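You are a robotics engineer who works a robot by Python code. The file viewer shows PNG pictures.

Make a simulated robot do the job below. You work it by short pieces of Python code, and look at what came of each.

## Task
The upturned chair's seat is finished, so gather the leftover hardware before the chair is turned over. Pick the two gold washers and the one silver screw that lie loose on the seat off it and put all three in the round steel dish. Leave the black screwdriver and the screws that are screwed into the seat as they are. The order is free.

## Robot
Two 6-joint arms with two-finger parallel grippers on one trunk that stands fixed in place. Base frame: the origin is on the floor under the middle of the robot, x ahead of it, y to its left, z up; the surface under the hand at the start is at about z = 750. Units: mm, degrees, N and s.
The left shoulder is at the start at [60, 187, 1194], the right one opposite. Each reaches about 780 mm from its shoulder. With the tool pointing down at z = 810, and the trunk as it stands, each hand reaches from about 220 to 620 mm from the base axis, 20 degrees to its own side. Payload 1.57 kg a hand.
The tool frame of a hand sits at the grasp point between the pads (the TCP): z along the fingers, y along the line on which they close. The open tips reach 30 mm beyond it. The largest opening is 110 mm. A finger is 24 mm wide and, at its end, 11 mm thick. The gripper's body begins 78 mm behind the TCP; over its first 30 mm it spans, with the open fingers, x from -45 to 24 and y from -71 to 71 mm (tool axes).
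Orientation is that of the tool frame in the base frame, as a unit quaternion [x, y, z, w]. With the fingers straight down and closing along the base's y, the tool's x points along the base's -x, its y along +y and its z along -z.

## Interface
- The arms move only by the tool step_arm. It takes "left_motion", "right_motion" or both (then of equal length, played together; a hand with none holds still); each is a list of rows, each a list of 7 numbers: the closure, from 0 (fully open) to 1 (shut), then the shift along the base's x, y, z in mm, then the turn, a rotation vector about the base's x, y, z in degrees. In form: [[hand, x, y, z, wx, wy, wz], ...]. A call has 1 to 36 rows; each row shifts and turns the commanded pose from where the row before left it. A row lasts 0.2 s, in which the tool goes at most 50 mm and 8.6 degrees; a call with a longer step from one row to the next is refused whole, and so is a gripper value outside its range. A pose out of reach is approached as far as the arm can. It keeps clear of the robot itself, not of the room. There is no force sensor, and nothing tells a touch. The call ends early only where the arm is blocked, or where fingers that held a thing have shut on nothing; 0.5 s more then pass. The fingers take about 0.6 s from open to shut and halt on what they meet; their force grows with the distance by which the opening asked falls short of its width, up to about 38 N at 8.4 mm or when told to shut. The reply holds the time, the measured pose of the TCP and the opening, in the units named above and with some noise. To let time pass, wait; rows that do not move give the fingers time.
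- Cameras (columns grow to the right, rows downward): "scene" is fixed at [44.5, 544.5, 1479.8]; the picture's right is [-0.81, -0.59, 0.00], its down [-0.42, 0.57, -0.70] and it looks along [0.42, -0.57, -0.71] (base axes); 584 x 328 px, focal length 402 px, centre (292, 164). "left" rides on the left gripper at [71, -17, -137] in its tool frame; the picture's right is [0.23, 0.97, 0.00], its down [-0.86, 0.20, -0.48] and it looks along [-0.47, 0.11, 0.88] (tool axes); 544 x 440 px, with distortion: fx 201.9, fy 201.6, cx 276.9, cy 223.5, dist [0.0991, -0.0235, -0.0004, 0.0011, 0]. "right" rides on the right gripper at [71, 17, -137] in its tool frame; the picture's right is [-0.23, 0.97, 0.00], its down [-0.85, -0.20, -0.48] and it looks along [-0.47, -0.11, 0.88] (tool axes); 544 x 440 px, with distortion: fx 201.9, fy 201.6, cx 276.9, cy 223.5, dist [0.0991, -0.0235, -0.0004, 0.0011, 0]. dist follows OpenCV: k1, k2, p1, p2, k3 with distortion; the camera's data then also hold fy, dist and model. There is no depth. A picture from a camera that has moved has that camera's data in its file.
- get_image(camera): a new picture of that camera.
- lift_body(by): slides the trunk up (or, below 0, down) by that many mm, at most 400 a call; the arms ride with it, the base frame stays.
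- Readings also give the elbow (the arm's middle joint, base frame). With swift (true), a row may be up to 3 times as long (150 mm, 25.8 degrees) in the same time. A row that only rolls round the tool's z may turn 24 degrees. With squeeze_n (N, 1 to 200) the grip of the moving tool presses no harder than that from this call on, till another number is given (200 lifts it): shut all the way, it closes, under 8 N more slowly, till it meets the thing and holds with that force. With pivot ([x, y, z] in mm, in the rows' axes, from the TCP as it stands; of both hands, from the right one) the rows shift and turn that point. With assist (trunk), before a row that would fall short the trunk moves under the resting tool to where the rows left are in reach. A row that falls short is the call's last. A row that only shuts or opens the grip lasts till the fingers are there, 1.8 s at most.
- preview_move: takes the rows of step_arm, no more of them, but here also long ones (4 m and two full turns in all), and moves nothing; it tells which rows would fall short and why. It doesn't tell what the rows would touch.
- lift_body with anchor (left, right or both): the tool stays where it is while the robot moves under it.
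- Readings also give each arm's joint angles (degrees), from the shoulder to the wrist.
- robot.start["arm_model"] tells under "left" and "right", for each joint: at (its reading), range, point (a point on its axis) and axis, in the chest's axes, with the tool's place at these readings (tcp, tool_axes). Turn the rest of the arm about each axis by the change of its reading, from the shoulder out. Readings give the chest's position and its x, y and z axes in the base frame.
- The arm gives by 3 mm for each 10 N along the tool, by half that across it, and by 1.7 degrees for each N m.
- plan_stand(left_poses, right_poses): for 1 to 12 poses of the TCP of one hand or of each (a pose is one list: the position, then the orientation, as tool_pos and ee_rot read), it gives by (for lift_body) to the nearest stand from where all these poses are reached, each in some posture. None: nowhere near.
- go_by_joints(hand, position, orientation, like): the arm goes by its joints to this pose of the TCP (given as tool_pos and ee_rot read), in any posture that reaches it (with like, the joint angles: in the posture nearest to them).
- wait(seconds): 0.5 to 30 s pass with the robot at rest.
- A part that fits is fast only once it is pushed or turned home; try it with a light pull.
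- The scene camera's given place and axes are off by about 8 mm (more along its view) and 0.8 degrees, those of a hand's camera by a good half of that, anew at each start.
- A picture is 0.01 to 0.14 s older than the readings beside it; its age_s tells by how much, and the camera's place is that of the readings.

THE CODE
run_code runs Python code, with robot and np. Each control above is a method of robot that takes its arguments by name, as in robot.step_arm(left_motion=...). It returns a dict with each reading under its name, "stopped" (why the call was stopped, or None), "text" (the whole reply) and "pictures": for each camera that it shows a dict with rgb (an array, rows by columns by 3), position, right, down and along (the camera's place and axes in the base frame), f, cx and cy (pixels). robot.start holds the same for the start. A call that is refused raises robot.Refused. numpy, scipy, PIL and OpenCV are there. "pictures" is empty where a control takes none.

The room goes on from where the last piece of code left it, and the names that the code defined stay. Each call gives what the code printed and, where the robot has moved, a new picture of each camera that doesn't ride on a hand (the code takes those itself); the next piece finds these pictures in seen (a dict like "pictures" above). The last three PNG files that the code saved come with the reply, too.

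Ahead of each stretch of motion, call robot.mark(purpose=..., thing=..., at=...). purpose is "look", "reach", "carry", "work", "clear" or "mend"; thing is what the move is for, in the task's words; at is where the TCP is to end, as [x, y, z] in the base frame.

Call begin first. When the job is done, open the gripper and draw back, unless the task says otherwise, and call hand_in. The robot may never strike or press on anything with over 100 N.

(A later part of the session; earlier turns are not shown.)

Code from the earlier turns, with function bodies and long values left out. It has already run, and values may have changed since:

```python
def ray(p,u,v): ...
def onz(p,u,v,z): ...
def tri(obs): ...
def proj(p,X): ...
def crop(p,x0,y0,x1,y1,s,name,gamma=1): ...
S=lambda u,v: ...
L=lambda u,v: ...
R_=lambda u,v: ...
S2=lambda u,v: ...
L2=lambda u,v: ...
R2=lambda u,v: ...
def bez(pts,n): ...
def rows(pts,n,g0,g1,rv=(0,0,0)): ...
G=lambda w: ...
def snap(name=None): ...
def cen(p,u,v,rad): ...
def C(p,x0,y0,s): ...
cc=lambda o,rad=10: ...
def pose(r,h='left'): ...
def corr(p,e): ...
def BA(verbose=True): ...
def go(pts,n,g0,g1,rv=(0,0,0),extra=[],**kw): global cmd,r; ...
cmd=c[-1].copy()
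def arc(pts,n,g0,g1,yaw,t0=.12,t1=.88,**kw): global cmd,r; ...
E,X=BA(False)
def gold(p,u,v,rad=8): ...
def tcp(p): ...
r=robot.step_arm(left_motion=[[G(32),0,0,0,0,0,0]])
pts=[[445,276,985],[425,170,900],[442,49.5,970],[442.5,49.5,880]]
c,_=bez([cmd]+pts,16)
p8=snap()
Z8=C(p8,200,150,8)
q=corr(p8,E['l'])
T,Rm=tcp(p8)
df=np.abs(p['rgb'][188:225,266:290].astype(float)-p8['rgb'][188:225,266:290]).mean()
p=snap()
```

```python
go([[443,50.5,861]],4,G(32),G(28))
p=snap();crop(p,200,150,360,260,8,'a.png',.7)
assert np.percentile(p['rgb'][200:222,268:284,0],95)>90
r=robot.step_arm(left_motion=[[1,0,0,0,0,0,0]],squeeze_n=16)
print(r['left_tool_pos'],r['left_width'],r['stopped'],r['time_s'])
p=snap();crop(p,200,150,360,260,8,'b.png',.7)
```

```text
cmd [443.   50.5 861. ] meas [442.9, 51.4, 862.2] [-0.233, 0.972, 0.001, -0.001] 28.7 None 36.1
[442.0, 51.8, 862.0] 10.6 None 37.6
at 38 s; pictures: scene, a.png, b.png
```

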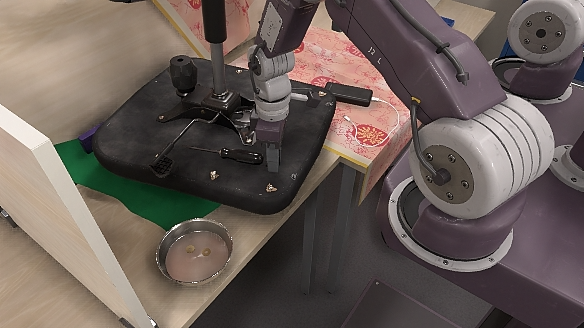

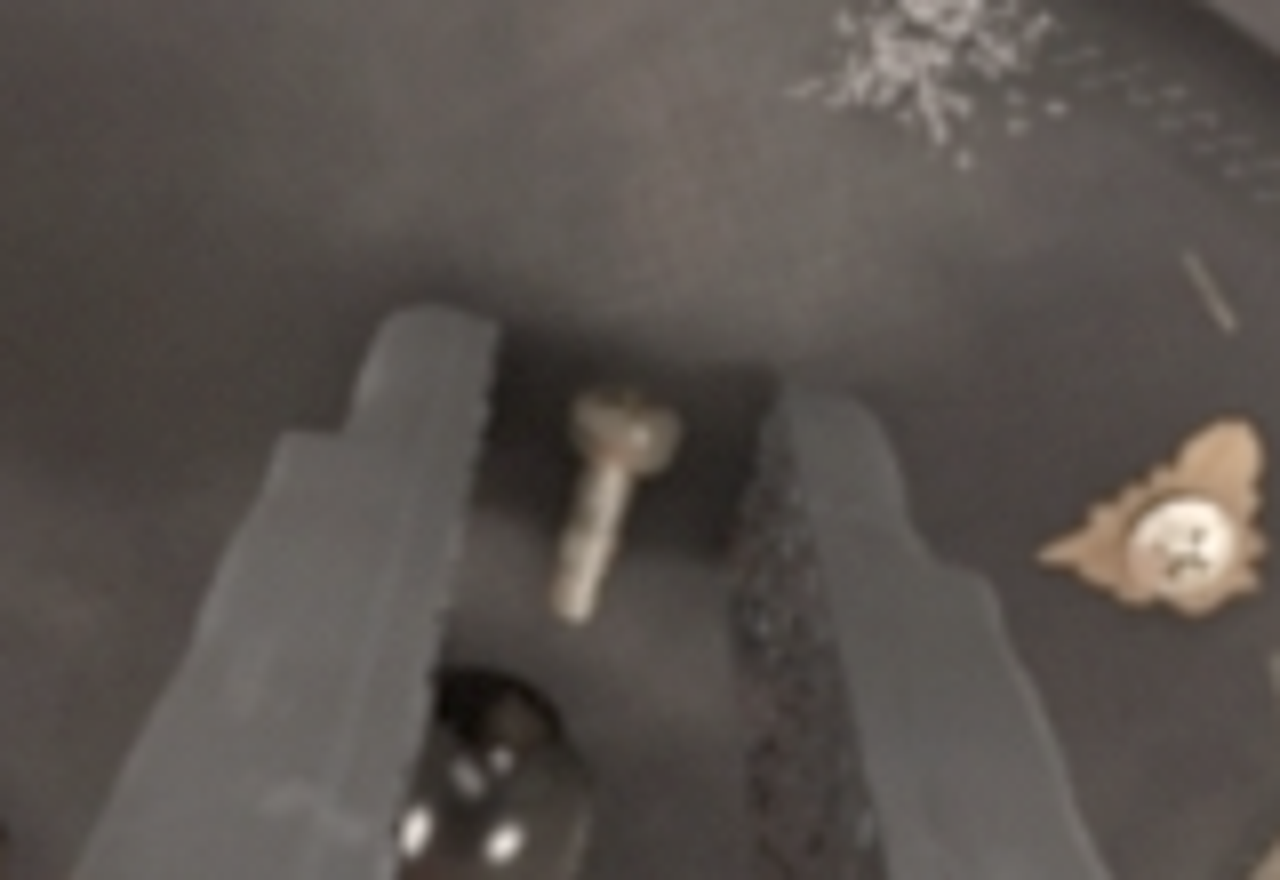

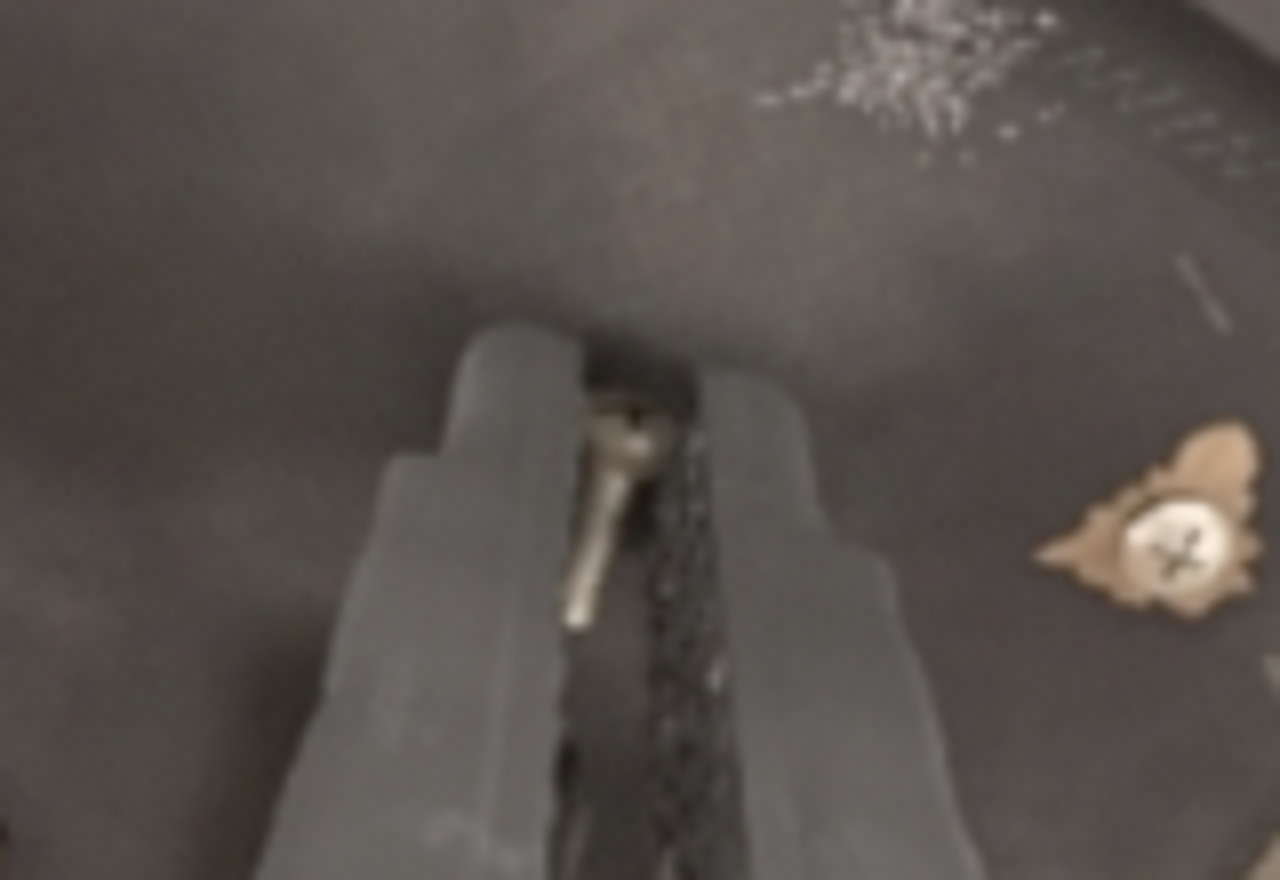

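```python
pts=[[441,50,985],[425,170,910],[441,309,965],[441,309,828]]
robot.mark(purpose='carry',thing='silver screw to the steel dish',at=[441,309,797])
arc(pts,17,1,1,0)
p=snap('a.png');crop(p,200,150,360,260,8,'b.png',.8)
```

```text
cmd [441. 309. 828.] meas [439.2, 308.5, 828.7] [-0.233, 0.972, 0.001, -0.003] 10.6 None 42.0
at 42 s; pictures: scene, a.png, b.png
```

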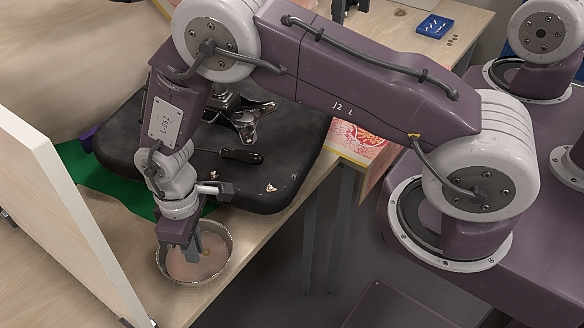

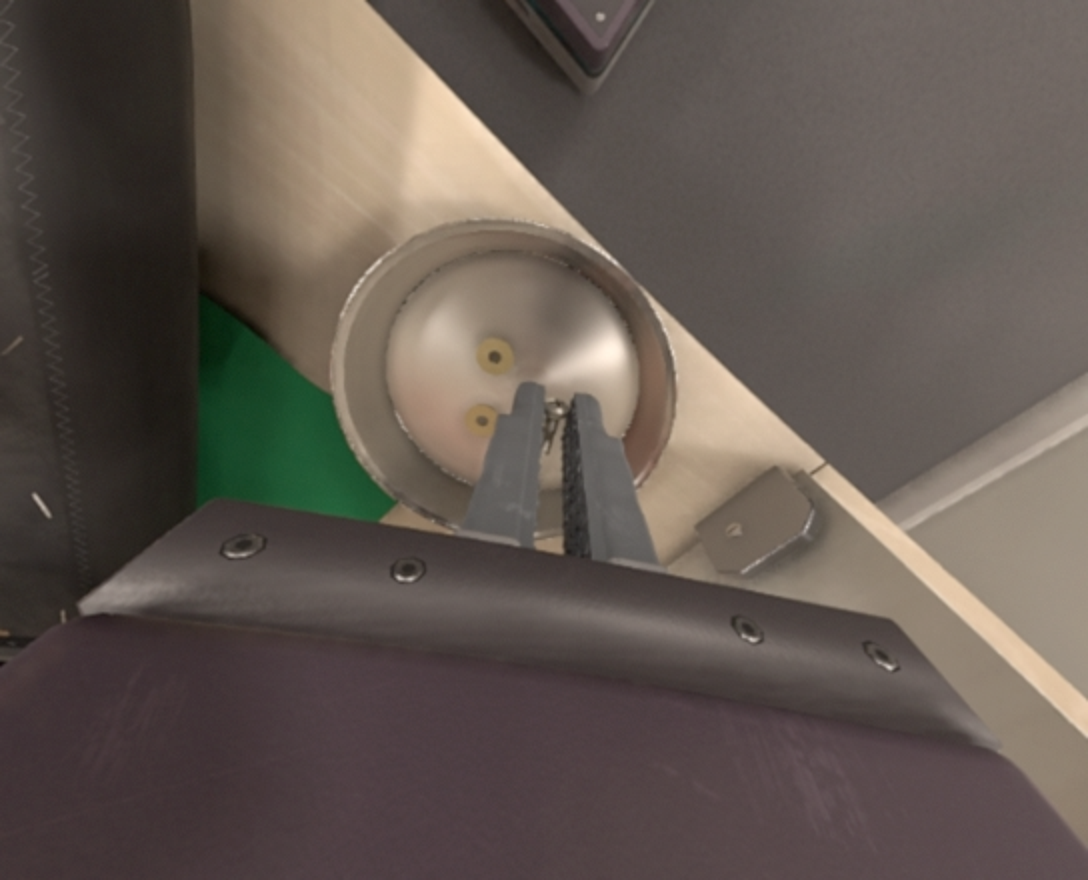

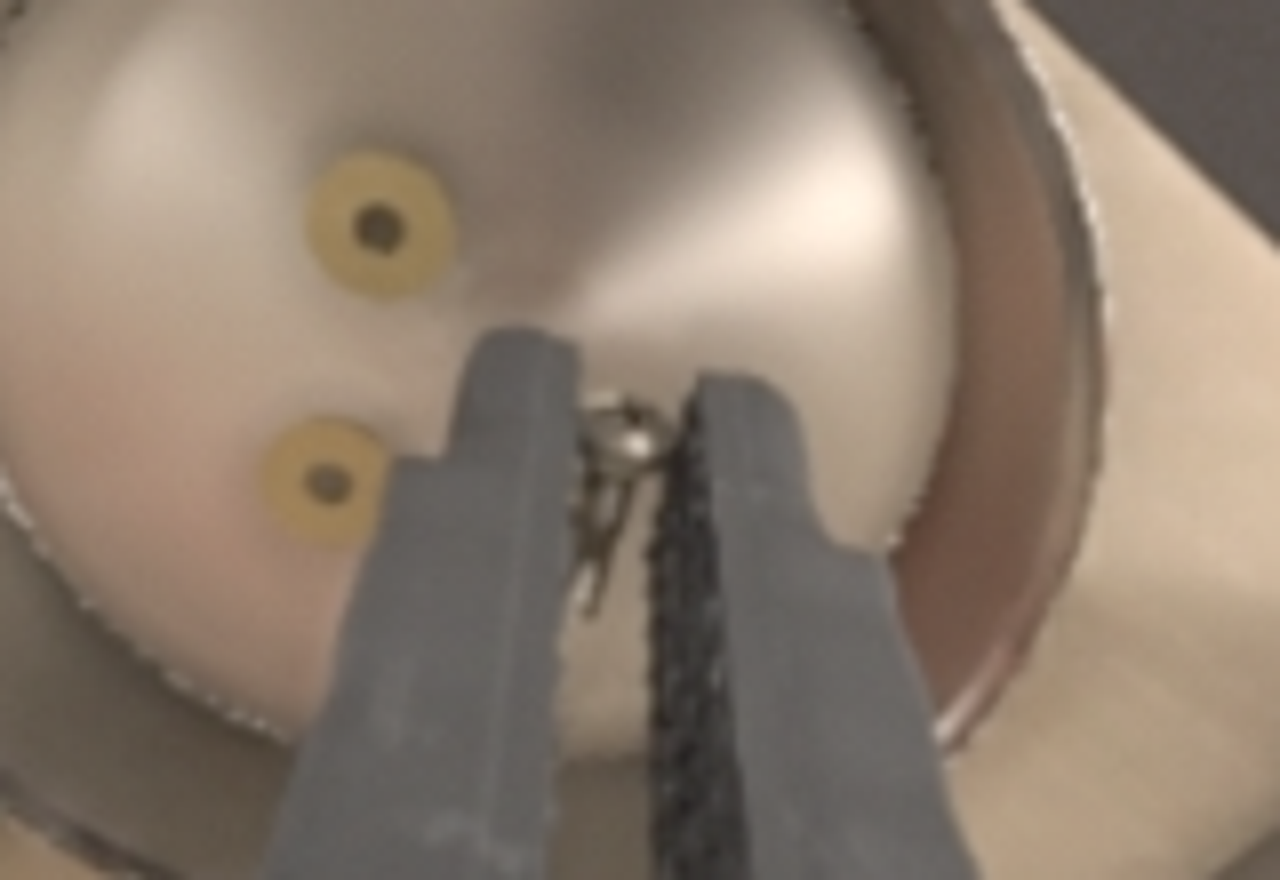

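```python
go([[443,308,798]],4,1,1)
robot.mark(purpose='clear',thing='silver screw in the steel dish',at=[440,290,960])
r=robot.step_arm(left_motion=[[G(28),0,0,0,0,0,0]]);print(r['left_width'])
arc([[443,308,890],[440,290,960]],8,G(28),0,0,t0=.45,t1=1)
p=snap('a.png');crop(p,215,120,345,230,8,'b.png',1)
pr=robot.get_image(camera='right')['pictures']['right'];crop(pr,400,50,544,220,6,'c.png',.7)
```

```text
cmd [443. 308. 798.] meas [442.2, 308.1, 798.9] [-0.233, 0.972, 0.001, -0.003] 10.6 None 43.2
27.9
cmd [440. 290. 960.] meas [438.8, 288.9, 960.8] [-0.233, 0.972, 0.001, 0.002] 109.9 None 45.7
at 46 s; pictures: scene, a.png, b.png, c.png
```

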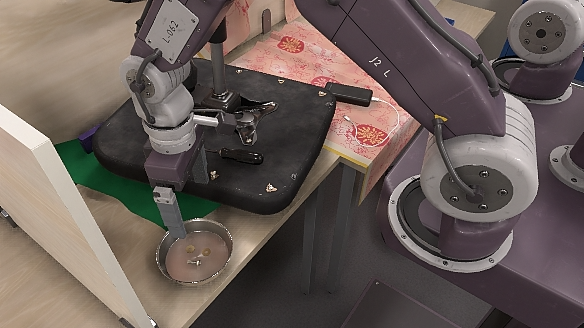

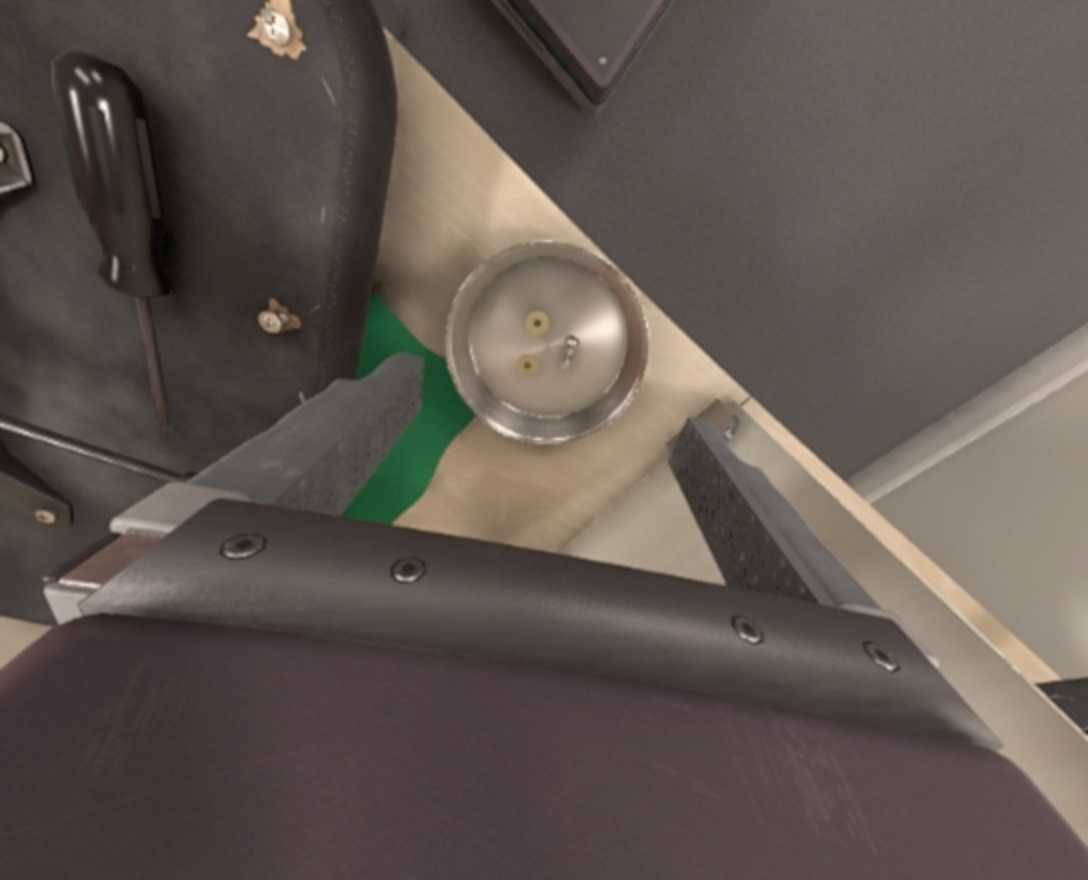

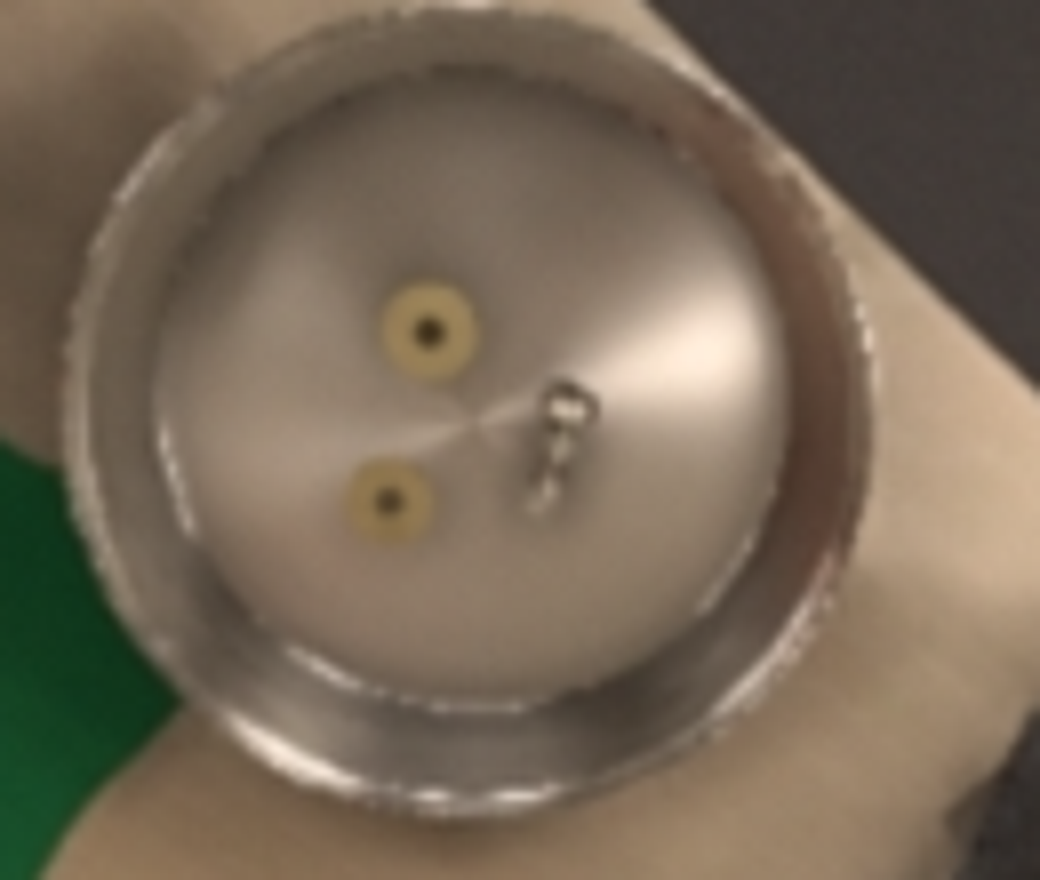

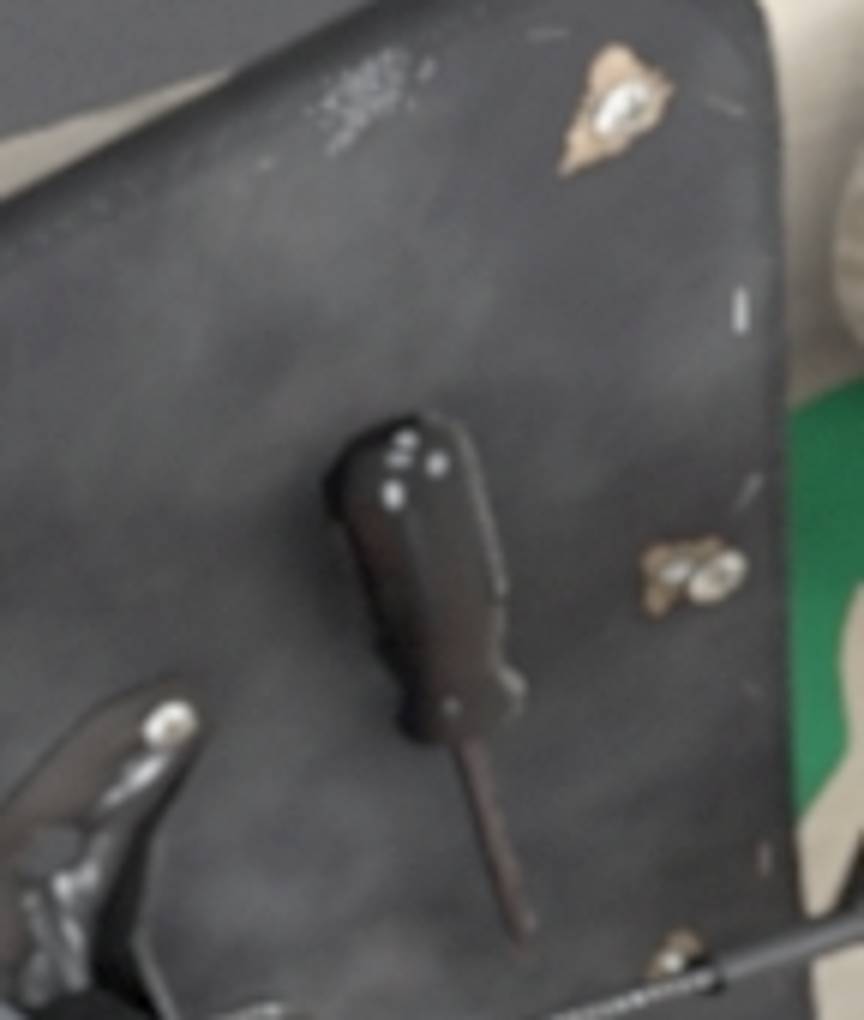

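Request:
hand_in()

```text
Handed in.
```

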